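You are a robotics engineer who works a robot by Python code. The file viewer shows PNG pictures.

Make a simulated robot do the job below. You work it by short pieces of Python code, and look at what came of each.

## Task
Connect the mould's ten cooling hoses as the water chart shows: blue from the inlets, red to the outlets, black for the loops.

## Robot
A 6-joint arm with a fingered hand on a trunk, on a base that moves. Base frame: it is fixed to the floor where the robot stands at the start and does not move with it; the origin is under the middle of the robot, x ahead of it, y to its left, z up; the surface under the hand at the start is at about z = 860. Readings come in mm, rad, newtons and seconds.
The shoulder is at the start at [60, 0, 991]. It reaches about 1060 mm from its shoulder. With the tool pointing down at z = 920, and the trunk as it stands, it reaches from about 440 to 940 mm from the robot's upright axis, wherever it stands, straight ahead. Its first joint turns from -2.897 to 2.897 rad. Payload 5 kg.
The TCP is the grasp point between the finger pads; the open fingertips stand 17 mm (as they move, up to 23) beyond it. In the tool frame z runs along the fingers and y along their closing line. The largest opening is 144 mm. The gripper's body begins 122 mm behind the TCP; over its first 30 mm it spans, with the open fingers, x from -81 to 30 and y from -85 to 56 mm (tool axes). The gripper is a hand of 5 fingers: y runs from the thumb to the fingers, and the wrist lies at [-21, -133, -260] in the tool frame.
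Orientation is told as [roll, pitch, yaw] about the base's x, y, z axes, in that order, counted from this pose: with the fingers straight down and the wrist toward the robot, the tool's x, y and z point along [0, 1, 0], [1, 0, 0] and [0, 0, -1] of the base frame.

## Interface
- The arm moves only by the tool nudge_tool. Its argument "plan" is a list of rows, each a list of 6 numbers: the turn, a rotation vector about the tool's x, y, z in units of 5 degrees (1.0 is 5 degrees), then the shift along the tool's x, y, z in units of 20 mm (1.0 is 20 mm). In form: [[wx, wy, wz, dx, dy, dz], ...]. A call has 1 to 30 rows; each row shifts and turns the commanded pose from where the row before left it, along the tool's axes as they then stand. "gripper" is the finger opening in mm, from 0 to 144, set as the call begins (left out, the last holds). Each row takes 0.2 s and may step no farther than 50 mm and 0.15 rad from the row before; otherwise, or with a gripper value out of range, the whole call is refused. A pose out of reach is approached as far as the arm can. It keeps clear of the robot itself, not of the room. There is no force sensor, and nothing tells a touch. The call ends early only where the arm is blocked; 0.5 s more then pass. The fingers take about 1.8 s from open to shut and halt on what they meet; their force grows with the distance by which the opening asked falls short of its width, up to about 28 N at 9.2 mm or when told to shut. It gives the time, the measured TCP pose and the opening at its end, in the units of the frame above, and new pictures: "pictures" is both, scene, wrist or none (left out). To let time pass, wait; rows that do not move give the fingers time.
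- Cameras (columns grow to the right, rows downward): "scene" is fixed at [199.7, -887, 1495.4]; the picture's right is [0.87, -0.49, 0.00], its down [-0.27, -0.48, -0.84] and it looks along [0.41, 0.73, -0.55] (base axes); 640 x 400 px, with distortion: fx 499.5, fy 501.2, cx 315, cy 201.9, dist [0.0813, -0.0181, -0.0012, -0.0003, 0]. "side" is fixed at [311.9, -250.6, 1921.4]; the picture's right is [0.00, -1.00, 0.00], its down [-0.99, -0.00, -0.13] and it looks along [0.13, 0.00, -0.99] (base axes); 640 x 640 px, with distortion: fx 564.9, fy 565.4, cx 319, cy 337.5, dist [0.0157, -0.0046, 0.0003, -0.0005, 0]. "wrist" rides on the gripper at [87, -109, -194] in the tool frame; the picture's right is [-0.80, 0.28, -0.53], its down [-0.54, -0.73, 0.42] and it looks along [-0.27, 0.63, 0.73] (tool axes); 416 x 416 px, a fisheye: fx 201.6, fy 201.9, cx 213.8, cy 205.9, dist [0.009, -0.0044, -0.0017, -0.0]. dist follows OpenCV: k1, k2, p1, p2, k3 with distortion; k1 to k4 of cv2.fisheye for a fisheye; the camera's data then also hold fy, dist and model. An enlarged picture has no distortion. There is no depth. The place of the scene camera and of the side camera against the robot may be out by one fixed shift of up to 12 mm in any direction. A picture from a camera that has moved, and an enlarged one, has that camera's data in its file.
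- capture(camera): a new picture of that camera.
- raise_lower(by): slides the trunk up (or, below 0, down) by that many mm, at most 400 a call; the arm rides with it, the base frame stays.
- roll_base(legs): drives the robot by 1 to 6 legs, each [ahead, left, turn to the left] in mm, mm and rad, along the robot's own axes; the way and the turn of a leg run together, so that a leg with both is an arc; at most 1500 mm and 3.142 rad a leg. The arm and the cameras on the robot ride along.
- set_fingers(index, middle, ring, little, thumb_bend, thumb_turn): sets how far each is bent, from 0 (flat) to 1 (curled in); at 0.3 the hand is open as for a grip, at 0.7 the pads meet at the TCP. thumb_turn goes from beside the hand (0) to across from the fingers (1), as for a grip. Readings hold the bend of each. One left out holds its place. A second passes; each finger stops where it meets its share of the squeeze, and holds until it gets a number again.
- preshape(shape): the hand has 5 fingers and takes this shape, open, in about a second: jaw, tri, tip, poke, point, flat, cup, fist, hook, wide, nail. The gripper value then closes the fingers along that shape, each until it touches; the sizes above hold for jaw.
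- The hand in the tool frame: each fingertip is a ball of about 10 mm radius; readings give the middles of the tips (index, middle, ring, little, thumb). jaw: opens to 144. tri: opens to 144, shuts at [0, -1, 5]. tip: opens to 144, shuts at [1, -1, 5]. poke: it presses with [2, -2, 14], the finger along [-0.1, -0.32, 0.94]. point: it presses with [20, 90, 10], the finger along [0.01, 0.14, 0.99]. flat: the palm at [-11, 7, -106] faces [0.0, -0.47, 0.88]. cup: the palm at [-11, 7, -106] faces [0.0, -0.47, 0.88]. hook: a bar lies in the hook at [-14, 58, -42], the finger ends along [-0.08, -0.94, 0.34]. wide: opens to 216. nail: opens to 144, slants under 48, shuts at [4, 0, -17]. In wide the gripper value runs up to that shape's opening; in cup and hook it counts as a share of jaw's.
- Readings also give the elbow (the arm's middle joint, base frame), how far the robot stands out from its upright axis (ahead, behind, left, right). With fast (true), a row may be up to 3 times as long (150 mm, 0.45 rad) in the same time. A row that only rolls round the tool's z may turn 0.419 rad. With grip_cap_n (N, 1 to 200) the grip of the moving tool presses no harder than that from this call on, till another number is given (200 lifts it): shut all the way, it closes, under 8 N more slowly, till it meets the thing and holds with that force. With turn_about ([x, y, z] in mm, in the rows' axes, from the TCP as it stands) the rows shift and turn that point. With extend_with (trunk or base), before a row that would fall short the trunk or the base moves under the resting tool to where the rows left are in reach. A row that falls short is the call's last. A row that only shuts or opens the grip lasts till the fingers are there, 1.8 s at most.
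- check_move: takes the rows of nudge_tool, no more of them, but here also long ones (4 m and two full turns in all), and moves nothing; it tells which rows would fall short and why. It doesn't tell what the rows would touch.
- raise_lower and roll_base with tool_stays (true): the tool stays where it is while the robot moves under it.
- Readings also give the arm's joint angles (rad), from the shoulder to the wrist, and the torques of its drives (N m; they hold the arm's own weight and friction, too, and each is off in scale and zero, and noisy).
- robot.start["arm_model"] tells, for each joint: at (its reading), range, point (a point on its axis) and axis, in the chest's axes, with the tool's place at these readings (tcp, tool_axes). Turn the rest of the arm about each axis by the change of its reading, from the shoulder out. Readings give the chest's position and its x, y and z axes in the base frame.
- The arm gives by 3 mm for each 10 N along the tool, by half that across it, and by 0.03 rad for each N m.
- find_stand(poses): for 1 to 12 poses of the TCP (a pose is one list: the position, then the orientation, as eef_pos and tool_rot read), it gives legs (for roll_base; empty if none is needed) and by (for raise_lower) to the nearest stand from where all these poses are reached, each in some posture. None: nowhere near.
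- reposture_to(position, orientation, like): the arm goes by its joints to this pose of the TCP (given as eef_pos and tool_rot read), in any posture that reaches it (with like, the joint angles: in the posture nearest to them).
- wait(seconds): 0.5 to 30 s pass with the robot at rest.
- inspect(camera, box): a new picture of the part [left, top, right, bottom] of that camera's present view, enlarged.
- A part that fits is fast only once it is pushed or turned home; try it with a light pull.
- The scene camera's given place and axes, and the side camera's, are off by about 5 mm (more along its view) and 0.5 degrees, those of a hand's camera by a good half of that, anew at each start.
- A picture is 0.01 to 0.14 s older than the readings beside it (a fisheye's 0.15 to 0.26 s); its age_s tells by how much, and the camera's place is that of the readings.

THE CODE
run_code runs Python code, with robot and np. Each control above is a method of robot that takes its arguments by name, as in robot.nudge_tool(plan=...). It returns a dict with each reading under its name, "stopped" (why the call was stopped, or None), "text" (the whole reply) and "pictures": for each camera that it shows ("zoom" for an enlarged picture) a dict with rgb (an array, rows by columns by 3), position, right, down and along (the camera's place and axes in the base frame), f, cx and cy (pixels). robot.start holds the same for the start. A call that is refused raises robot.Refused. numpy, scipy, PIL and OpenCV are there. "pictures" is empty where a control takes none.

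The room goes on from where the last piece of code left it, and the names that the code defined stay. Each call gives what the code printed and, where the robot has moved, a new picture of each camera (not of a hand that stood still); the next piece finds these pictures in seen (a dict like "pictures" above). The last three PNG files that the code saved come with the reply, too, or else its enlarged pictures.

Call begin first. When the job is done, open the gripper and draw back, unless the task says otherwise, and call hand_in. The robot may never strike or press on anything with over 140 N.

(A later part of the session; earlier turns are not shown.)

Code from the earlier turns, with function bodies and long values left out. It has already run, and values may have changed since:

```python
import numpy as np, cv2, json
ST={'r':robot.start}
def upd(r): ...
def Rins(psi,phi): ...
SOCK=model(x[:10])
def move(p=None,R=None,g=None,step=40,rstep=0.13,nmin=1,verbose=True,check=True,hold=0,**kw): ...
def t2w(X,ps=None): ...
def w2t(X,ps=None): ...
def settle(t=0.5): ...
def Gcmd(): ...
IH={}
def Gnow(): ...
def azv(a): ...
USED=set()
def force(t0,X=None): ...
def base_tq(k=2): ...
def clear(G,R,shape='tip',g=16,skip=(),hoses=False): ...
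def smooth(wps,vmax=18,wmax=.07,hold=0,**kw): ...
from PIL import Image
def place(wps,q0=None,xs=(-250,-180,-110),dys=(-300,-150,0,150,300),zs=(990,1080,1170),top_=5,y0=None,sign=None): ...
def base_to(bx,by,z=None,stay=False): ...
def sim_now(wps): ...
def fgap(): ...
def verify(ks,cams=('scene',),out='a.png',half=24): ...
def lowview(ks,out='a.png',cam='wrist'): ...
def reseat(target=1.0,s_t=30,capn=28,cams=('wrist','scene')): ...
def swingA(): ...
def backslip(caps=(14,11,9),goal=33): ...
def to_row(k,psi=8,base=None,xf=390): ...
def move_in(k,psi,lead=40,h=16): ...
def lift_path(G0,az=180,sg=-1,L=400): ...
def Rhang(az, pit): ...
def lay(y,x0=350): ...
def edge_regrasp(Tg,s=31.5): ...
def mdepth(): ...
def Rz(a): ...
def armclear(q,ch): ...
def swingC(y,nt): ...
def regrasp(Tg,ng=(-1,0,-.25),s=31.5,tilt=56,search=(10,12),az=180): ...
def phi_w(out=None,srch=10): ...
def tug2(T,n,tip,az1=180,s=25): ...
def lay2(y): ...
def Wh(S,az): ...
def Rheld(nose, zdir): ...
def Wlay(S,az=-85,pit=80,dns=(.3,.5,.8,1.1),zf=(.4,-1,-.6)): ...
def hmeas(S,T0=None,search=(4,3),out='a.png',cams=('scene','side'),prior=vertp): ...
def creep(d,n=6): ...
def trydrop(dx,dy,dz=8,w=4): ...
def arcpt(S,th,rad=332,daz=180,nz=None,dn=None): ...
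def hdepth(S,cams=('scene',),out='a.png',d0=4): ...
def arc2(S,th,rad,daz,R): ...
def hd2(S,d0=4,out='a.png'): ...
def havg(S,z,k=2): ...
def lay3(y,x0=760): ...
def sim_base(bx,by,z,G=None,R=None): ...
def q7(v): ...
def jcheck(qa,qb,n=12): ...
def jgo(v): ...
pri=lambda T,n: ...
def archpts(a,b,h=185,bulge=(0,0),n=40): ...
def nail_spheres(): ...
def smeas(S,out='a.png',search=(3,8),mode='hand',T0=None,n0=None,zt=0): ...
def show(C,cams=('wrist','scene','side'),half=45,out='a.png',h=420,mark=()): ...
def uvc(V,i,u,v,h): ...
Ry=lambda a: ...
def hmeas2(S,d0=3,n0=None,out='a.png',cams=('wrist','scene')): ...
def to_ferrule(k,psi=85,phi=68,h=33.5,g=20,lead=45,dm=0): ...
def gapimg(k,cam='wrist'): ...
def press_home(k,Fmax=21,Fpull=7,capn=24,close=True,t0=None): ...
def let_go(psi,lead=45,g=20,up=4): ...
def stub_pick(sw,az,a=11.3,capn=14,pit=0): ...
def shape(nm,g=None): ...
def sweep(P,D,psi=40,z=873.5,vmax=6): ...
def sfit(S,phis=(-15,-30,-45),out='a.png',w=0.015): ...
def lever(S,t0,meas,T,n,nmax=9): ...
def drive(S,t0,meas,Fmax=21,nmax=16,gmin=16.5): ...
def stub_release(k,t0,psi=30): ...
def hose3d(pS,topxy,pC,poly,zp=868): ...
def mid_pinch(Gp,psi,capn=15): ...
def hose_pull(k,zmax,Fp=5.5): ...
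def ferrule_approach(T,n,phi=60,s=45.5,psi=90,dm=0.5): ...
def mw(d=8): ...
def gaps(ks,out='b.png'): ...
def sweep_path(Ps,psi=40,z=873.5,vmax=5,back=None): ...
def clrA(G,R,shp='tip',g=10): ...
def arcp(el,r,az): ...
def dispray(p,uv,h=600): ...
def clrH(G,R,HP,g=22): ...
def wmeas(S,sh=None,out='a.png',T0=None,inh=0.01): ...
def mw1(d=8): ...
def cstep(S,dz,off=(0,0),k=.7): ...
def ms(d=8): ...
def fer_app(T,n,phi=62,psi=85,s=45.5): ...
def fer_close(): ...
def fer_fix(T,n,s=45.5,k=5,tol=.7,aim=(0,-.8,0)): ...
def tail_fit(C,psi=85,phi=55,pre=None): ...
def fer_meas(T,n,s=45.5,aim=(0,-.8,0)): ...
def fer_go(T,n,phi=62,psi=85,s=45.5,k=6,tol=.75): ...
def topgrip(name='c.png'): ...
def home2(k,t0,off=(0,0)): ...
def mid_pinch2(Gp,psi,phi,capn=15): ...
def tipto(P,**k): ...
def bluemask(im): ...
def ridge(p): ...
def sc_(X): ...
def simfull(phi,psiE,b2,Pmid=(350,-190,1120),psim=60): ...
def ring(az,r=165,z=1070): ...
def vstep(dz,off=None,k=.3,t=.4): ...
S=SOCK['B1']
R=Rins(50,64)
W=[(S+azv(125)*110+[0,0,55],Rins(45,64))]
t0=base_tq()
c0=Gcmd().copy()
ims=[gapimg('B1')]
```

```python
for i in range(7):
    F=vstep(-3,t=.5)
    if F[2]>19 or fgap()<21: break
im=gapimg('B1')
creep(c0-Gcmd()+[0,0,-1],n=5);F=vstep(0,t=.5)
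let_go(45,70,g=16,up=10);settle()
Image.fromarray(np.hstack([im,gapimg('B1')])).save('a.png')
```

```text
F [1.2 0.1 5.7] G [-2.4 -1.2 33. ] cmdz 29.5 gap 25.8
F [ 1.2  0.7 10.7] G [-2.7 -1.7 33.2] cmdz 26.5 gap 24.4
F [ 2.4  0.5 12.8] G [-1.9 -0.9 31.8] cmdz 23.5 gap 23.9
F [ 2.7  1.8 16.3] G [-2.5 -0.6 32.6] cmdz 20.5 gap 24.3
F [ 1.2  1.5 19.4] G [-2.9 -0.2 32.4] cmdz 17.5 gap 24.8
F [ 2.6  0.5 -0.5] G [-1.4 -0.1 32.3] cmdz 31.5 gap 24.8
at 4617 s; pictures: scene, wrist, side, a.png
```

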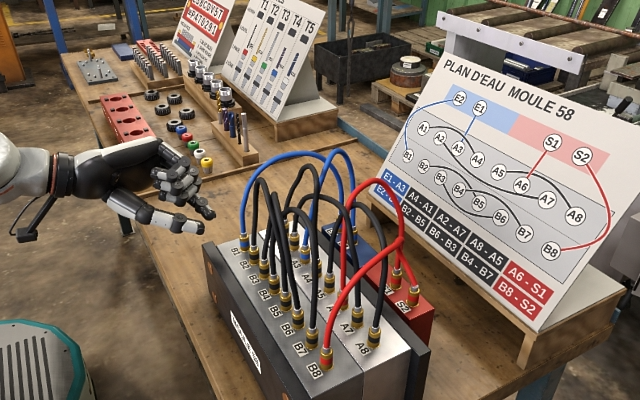

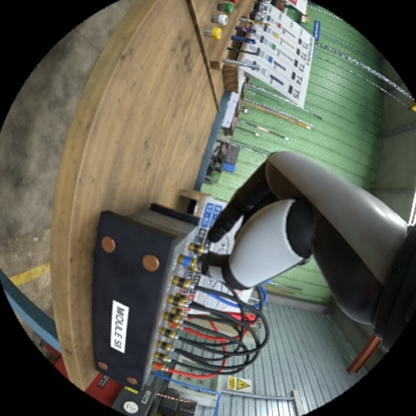

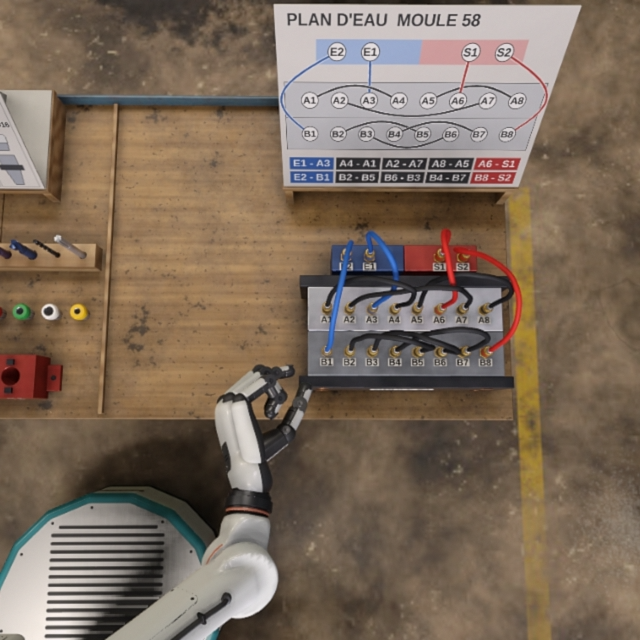

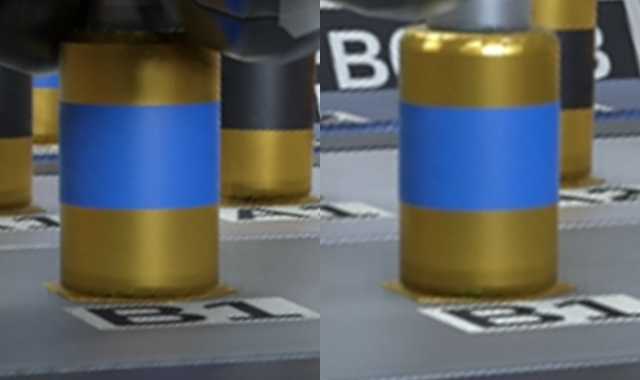

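```python
W=[(np.array([320,-220,1030.]),Rins(60,66)),(np.array([320,-240,1020.]),Rins(80,70))];assert sim_now(W);smooth(W,vmax=15,wmax=.05);settle()
assert sim_base(-240,100,1175);base_to(-240,100,1175,stay=True)
BEST={}
def survey():
    o=t2w(np.array([87,-109,-194.]))
    for k in USED:
        s=SOCK[k];v=(s-o)[:2];L=np.linalg.norm(v);v=v/L;cl=99
        for j in USED:
            if j==k: continue
            d=(SOCK[j]-o)[:2];a=d@v
            if 0<a<L: cl=min(cl,abs(d[0]*v[1]-d[1]*v[0])-8-8*a/L)
        sc=min(cl,2)*30-L
        if k not in BEST or sc>BEST[k][0]:
            try: im=gapimg(k)
            except Exception as e: continue
            BEST[k]=(sc,im,round(cl,1),round(L))
for y in (-240,-275,-310,-345,-380,-415):
    W=[(np.array([325,y,1020.]),Rins(80,70))];assert sim_now(W);smooth(W,vmax=20);settle(1);survey()
def sheet(ks,name):
    ims=[]
    for k in ks:
        im=BEST[k][1].copy();cv2.putText(im,k,(5,22),0,.7,(0,255,0),2);ims.append(im)
    Image.fromarray(np.vstack([np.hstack(ims[i:i+4]) for i in range(0,len(ims),4)])).save(name)
print({k:BEST[k][2:] for k in sorted(BEST)})
sheet(['B%d'%i for i in range(1,9)],'a.png');sheet(['A%d'%i for i in range(1,9)],'b.png');sheet(['E2','E1','S1','S2'],'c.png')
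```

```text
sim margin 0.74 s6 1.23 [ 1.24  1.04  1.09 -1.28 -1.9   0.24]
base sim margin 0.61 s6 1.59 [ 1.06  0.58  1.96 -1.25 -1.59 -0.26]
base [-243.7, 98.5, -0.002] None [1.052, 0.572, 0.0, 1.963, -1.246, -1.597, -0.253]
chest [-243.7, 97.6, 1171.3] G [ 320.05 -240.44 1020.59] q [ 1.05  0.57  1.96 -1.25 -1.6  -0.25]
sim margin 0.61 s6 1.59 [ 1.04  0.58  1.95 -1.24 -1.59 -0.26]
sim margin 0.72 s6 1.62 [ 1.08  0.64  1.85 -1.26 -1.62 -0.2 ]
sim margin 0.83 s6 1.66 [ 1.11  0.7   1.73 -1.28 -1.66 -0.13]
sim margin 0.96 s6 1.70 [ 1.13  0.76  1.61 -1.29 -1.7  -0.06]
sim margin 1.09 s6 1.74 [ 1.16  0.84  1.48 -1.3  -1.74  0.01]
sim margin 0.98 s6 1.79 [ 1.18  0.91  1.33 -1.3  -1.79  0.1 ]
{'A1': (np.float64(3.6), 411), 'A2': (np.float64(3.3), 411), 'A3': (np.float64(3.0), 410), 'A4': (np.float64(2.4), 409), 'A5': (np.float64(2.1), 413), 'A6': (np.float64(1.3), 415), 'A7': (np.float64(0.8), 407), 'A8': (np.float64(1.1), 408), 'B1': (np.float64(21.9), 327), 'B2': (np.float64(22.0), 325), 'B3': (np.float64(22.0), 326), 'B4': (np.float64(22.0), 325), 'B5': (np.float64(22.0), 326), 'B6': (np.float64(22.0), 326), 'B7': (np.float64(22.0), 326), 'B8': (np.float64(21.6), 330), 'E1': (np.float64(-4.8), 494), 'E2': (np.float64(-5.6), 494), 'S1': (np.float64(-1.7), 497), 'S2': (np.float64(-2.5), 498)}
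at 4638 s; pictures: scene, wrist, side, a.png, b.png, c.png
```

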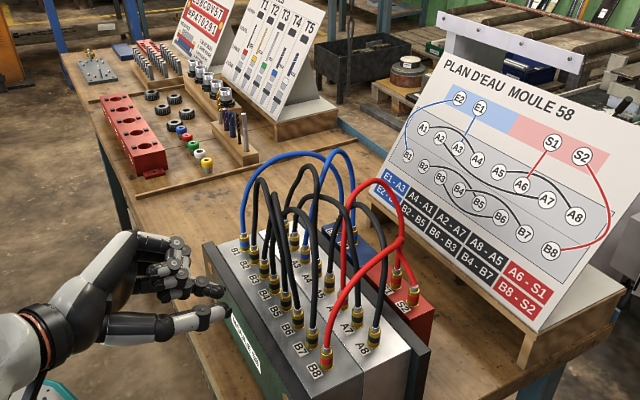

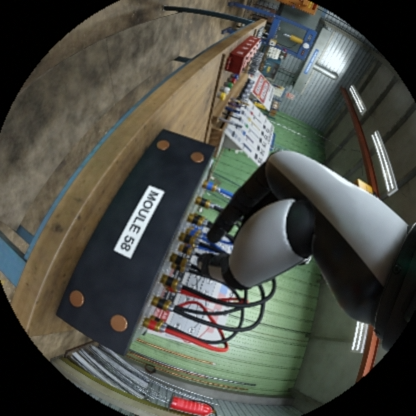

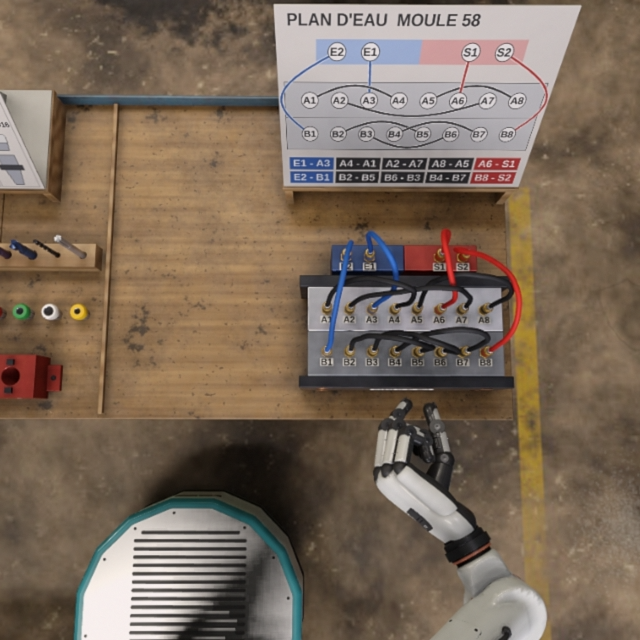

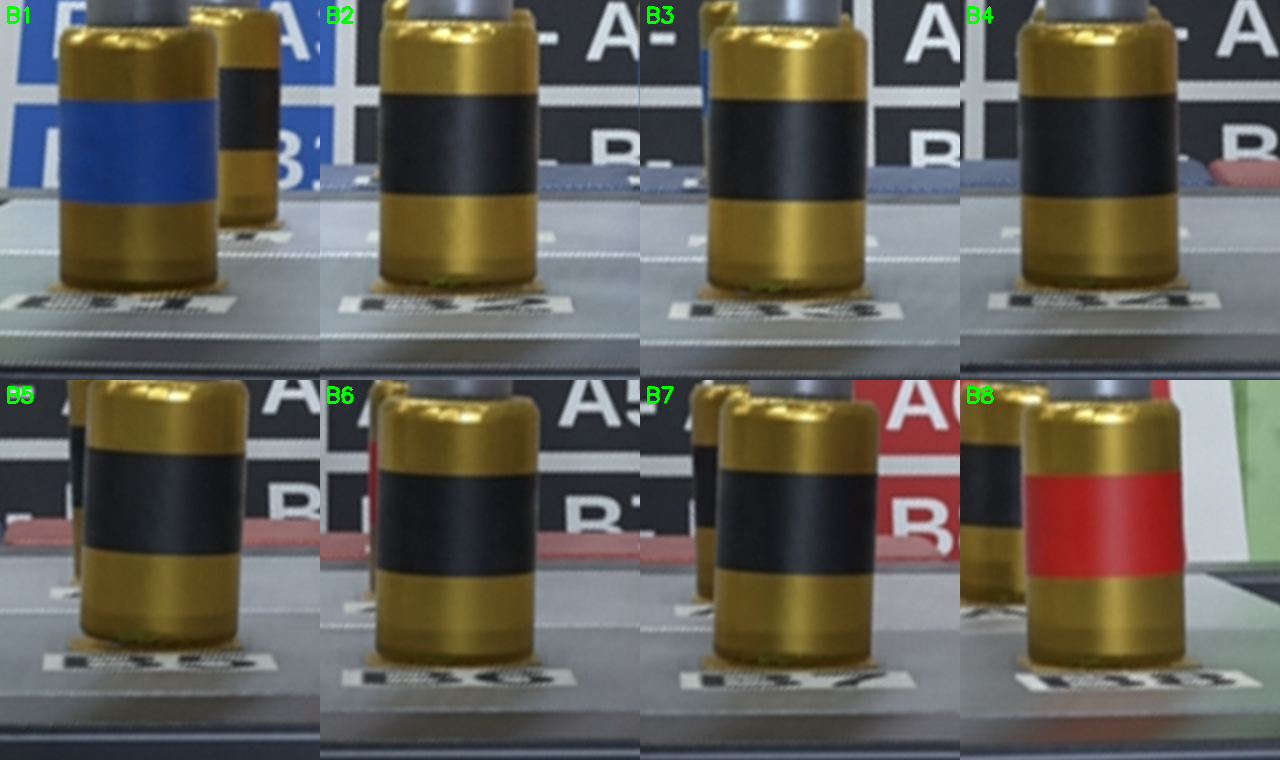

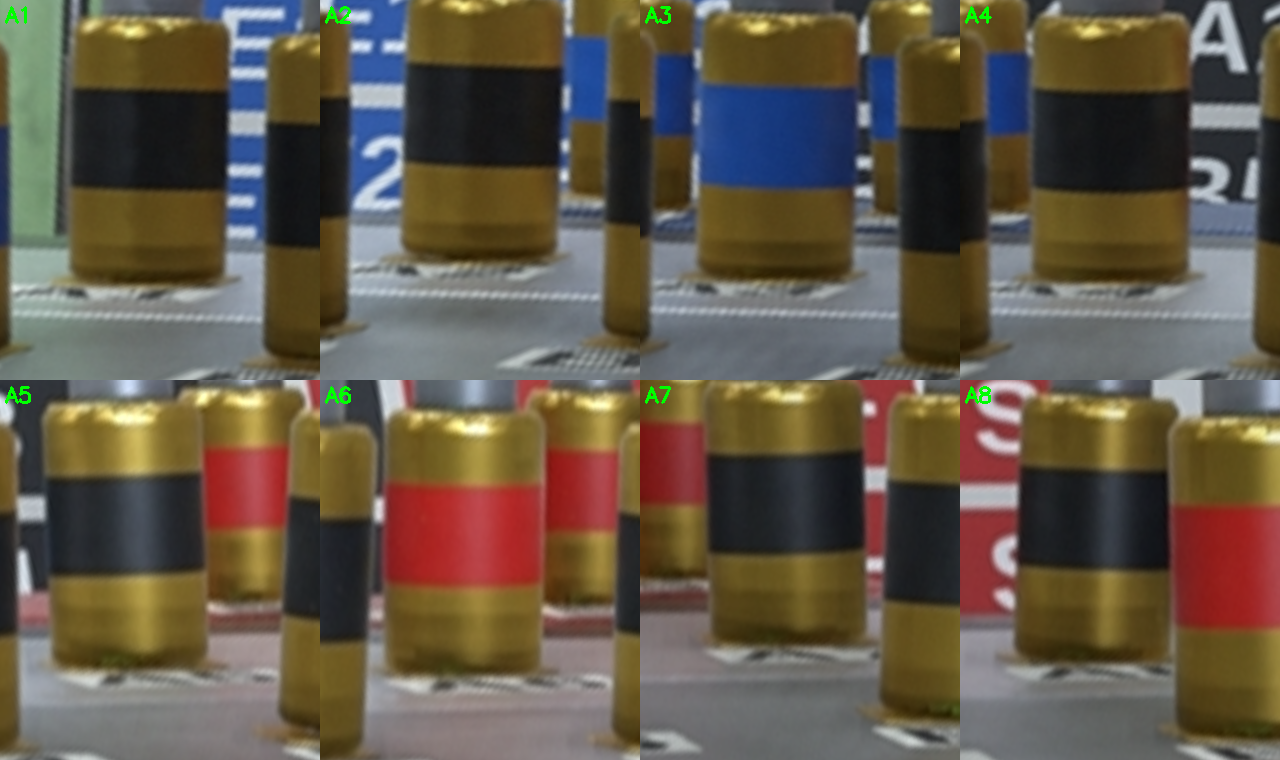

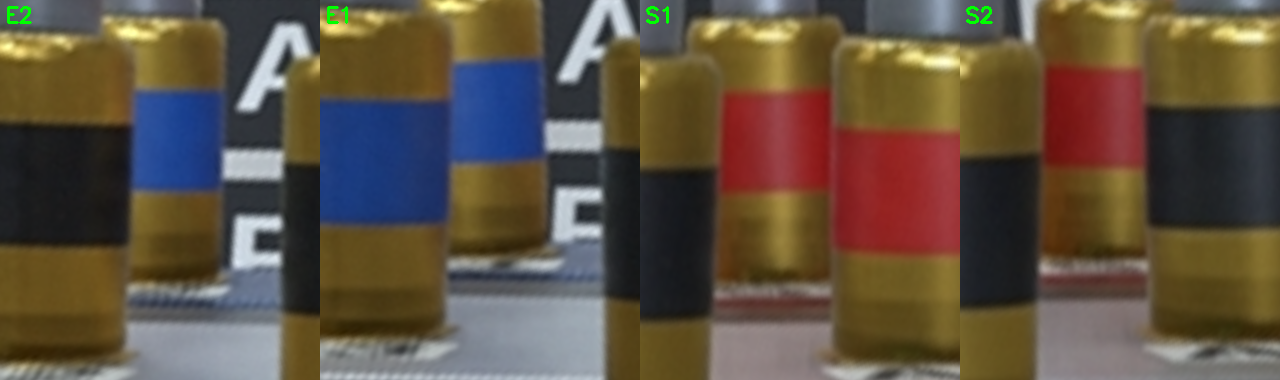

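```python
W=[(np.array([230,-400,1040.]),Rins(80,62)),(np.array([170,-330,1080.]),Rins(80,50))];assert sim_now(W);smooth(W,vmax=20);move(g=100,verbose=False,hold=5,grip_cap_n=200);upd(robot.wait(seconds=5))
r=robot.inspect(camera='side',box=[295,205,535,400]);im=r['pictures']['zoom']['rgb'];Image.fromarray(cv2.resize(im,None,fx=1.6,fy=1.6,interpolation=cv2.INTER_CUBIC)).save('a.png')
r=robot.inspect(camera='scene',box=[220,140,440,385]);im=r['pictures']['zoom']['rgb'];Image.fromarray(cv2.resize(im,None,fx=1.8,fy=1.8,interpolation=cv2.INTER_CUBIC)).save('b.png')
r=robot.inspect(camera='side',box=[270,0,585,195]);Image.fromarray(r['pictures']['zoom']['rgb']).save('c.png')
print(Gnow(),ST['r']['grip_width'])
```

```text
sim margin 0.82 s6 1.81 [ 1.3   0.44  1.74 -1.62 -1.82  0.35]
[ 171.17 -330.37 1079.25] 99.3
at 4649 s; pictures: scene, wrist, side, a.png, b.png, c.png
```

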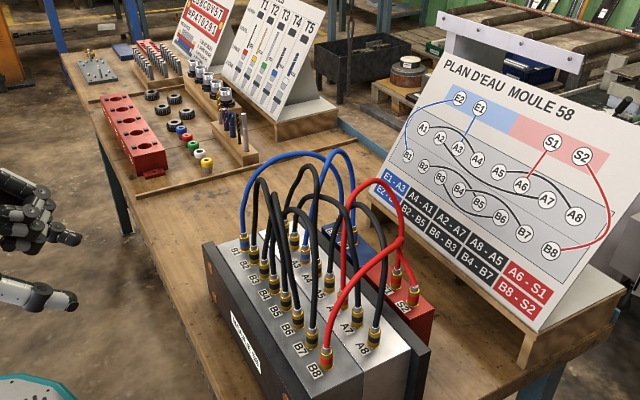

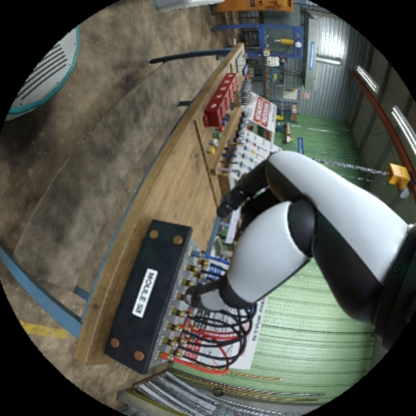

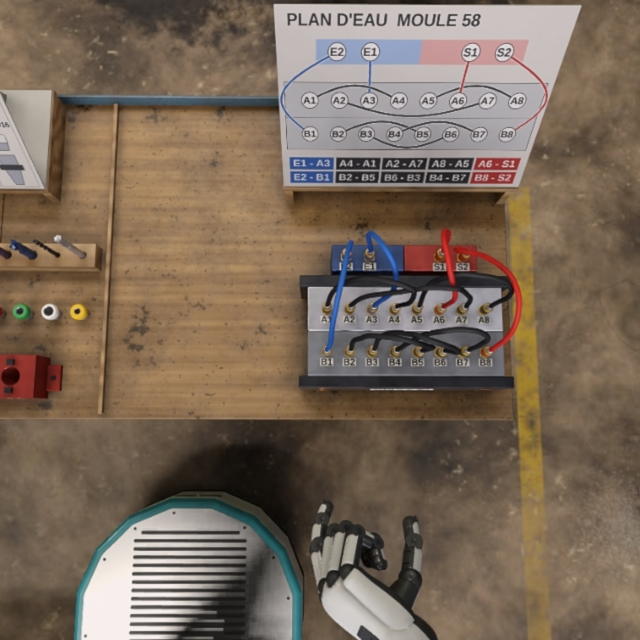

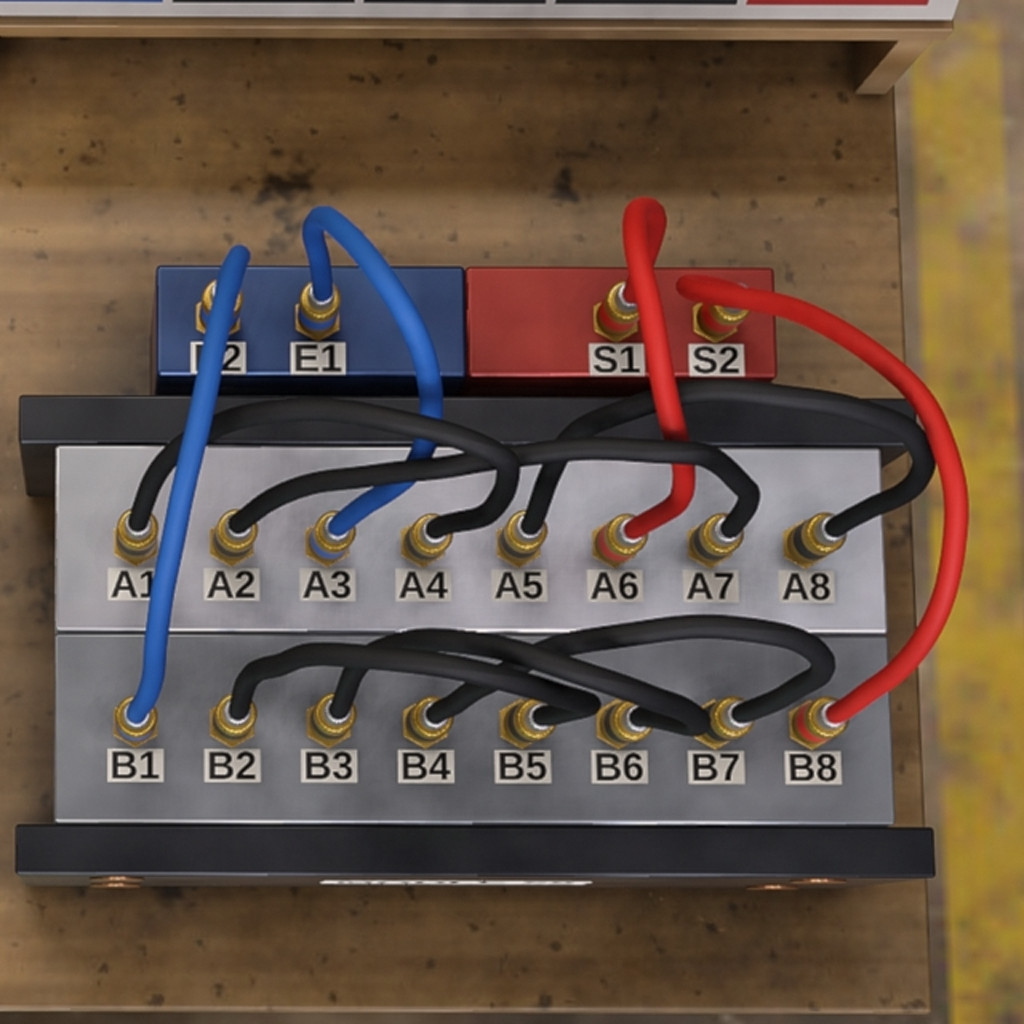

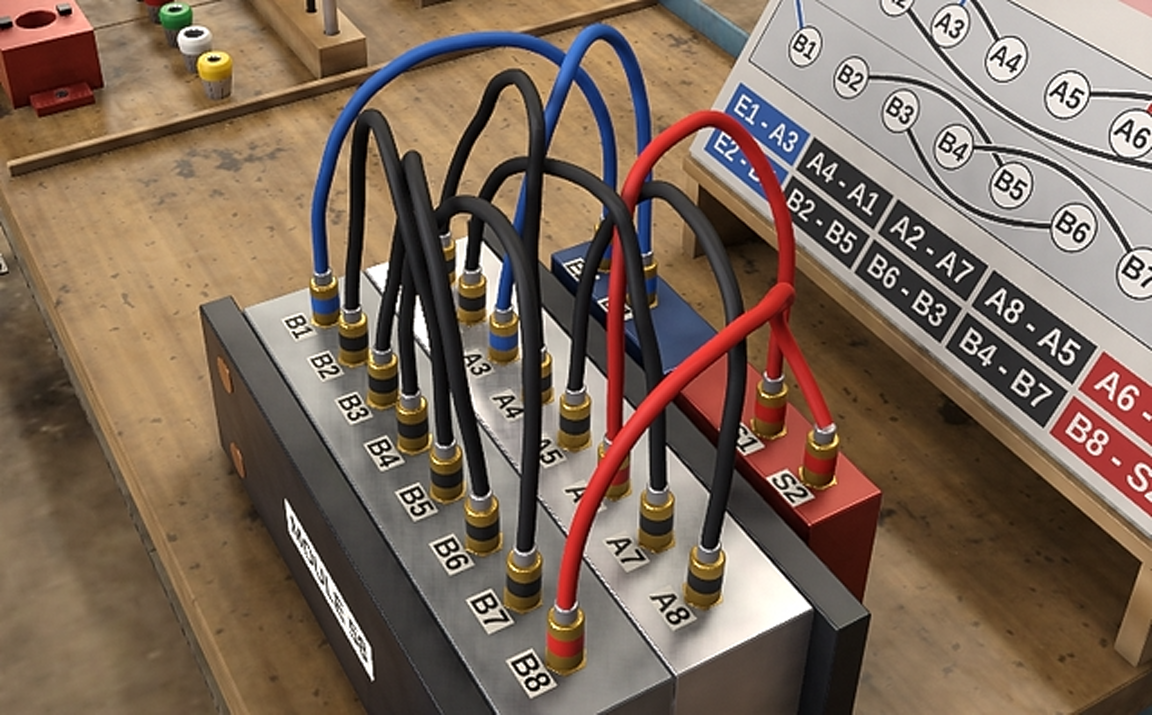

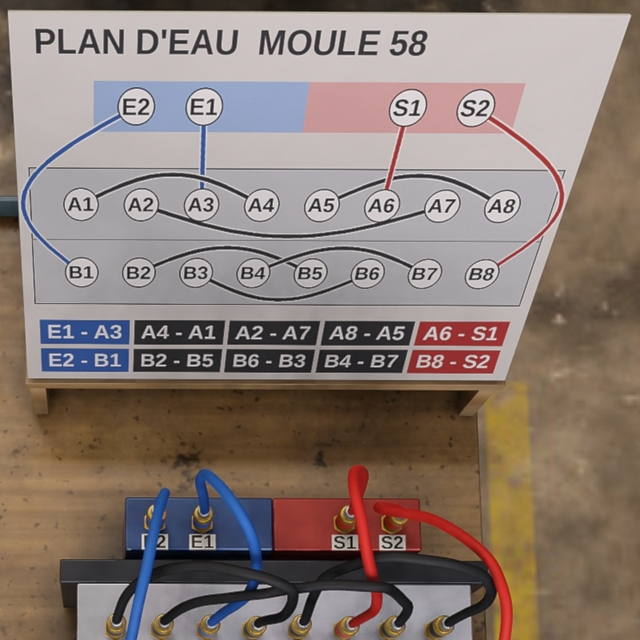

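```python
a=robot.start['pictures'];b={c:robot.capture(camera=c)['pictures'][c] for c in ('scene','side')}
Image.fromarray(np.hstack([a['scene']['rgb'],b['scene']['rgb']])).save('a.png')
if 'side' in a: Image.fromarray(np.hstack([a['side']['rgb'],b['side']['rgb']])).save('b.png')
```

```text
at 4649 s; pictures: a.png, b.png
```

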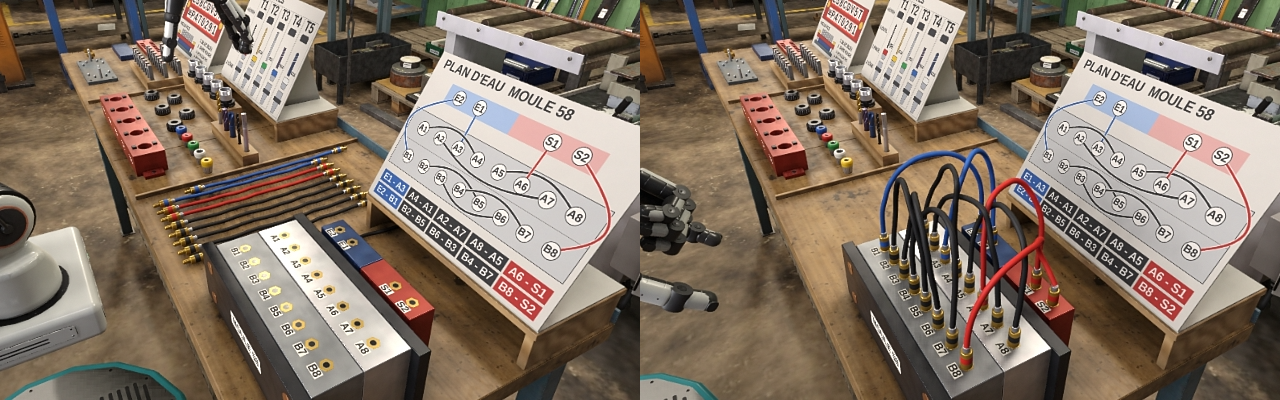

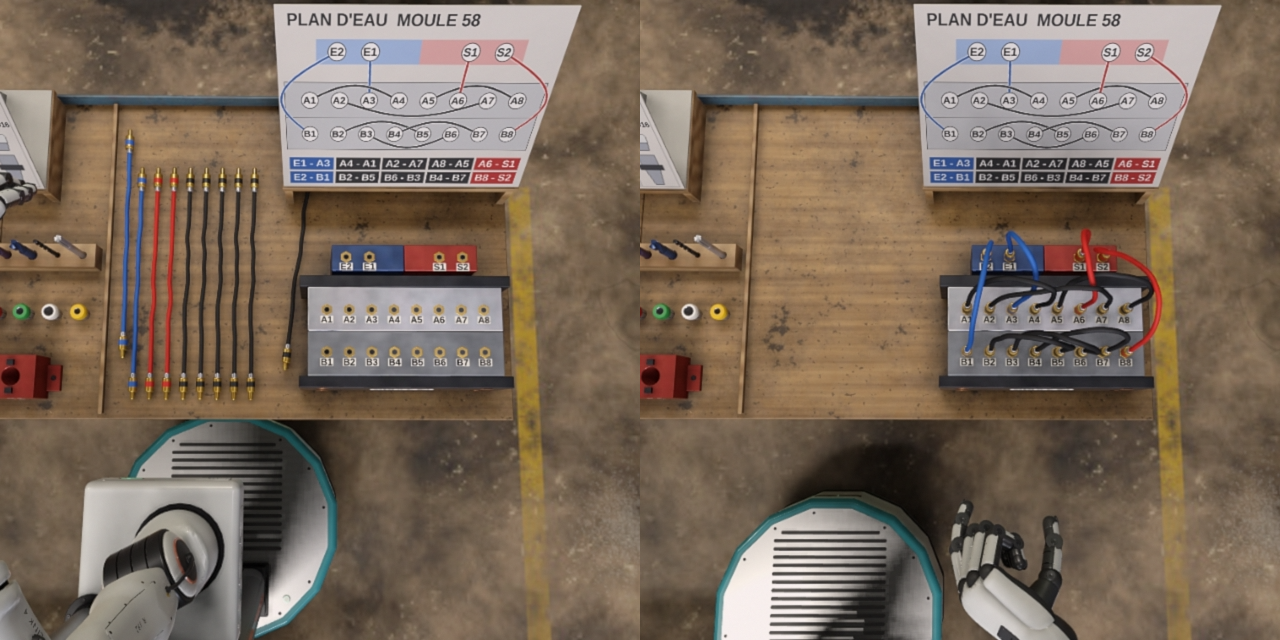

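Request:
hand_in()

```text
Handed in.
```

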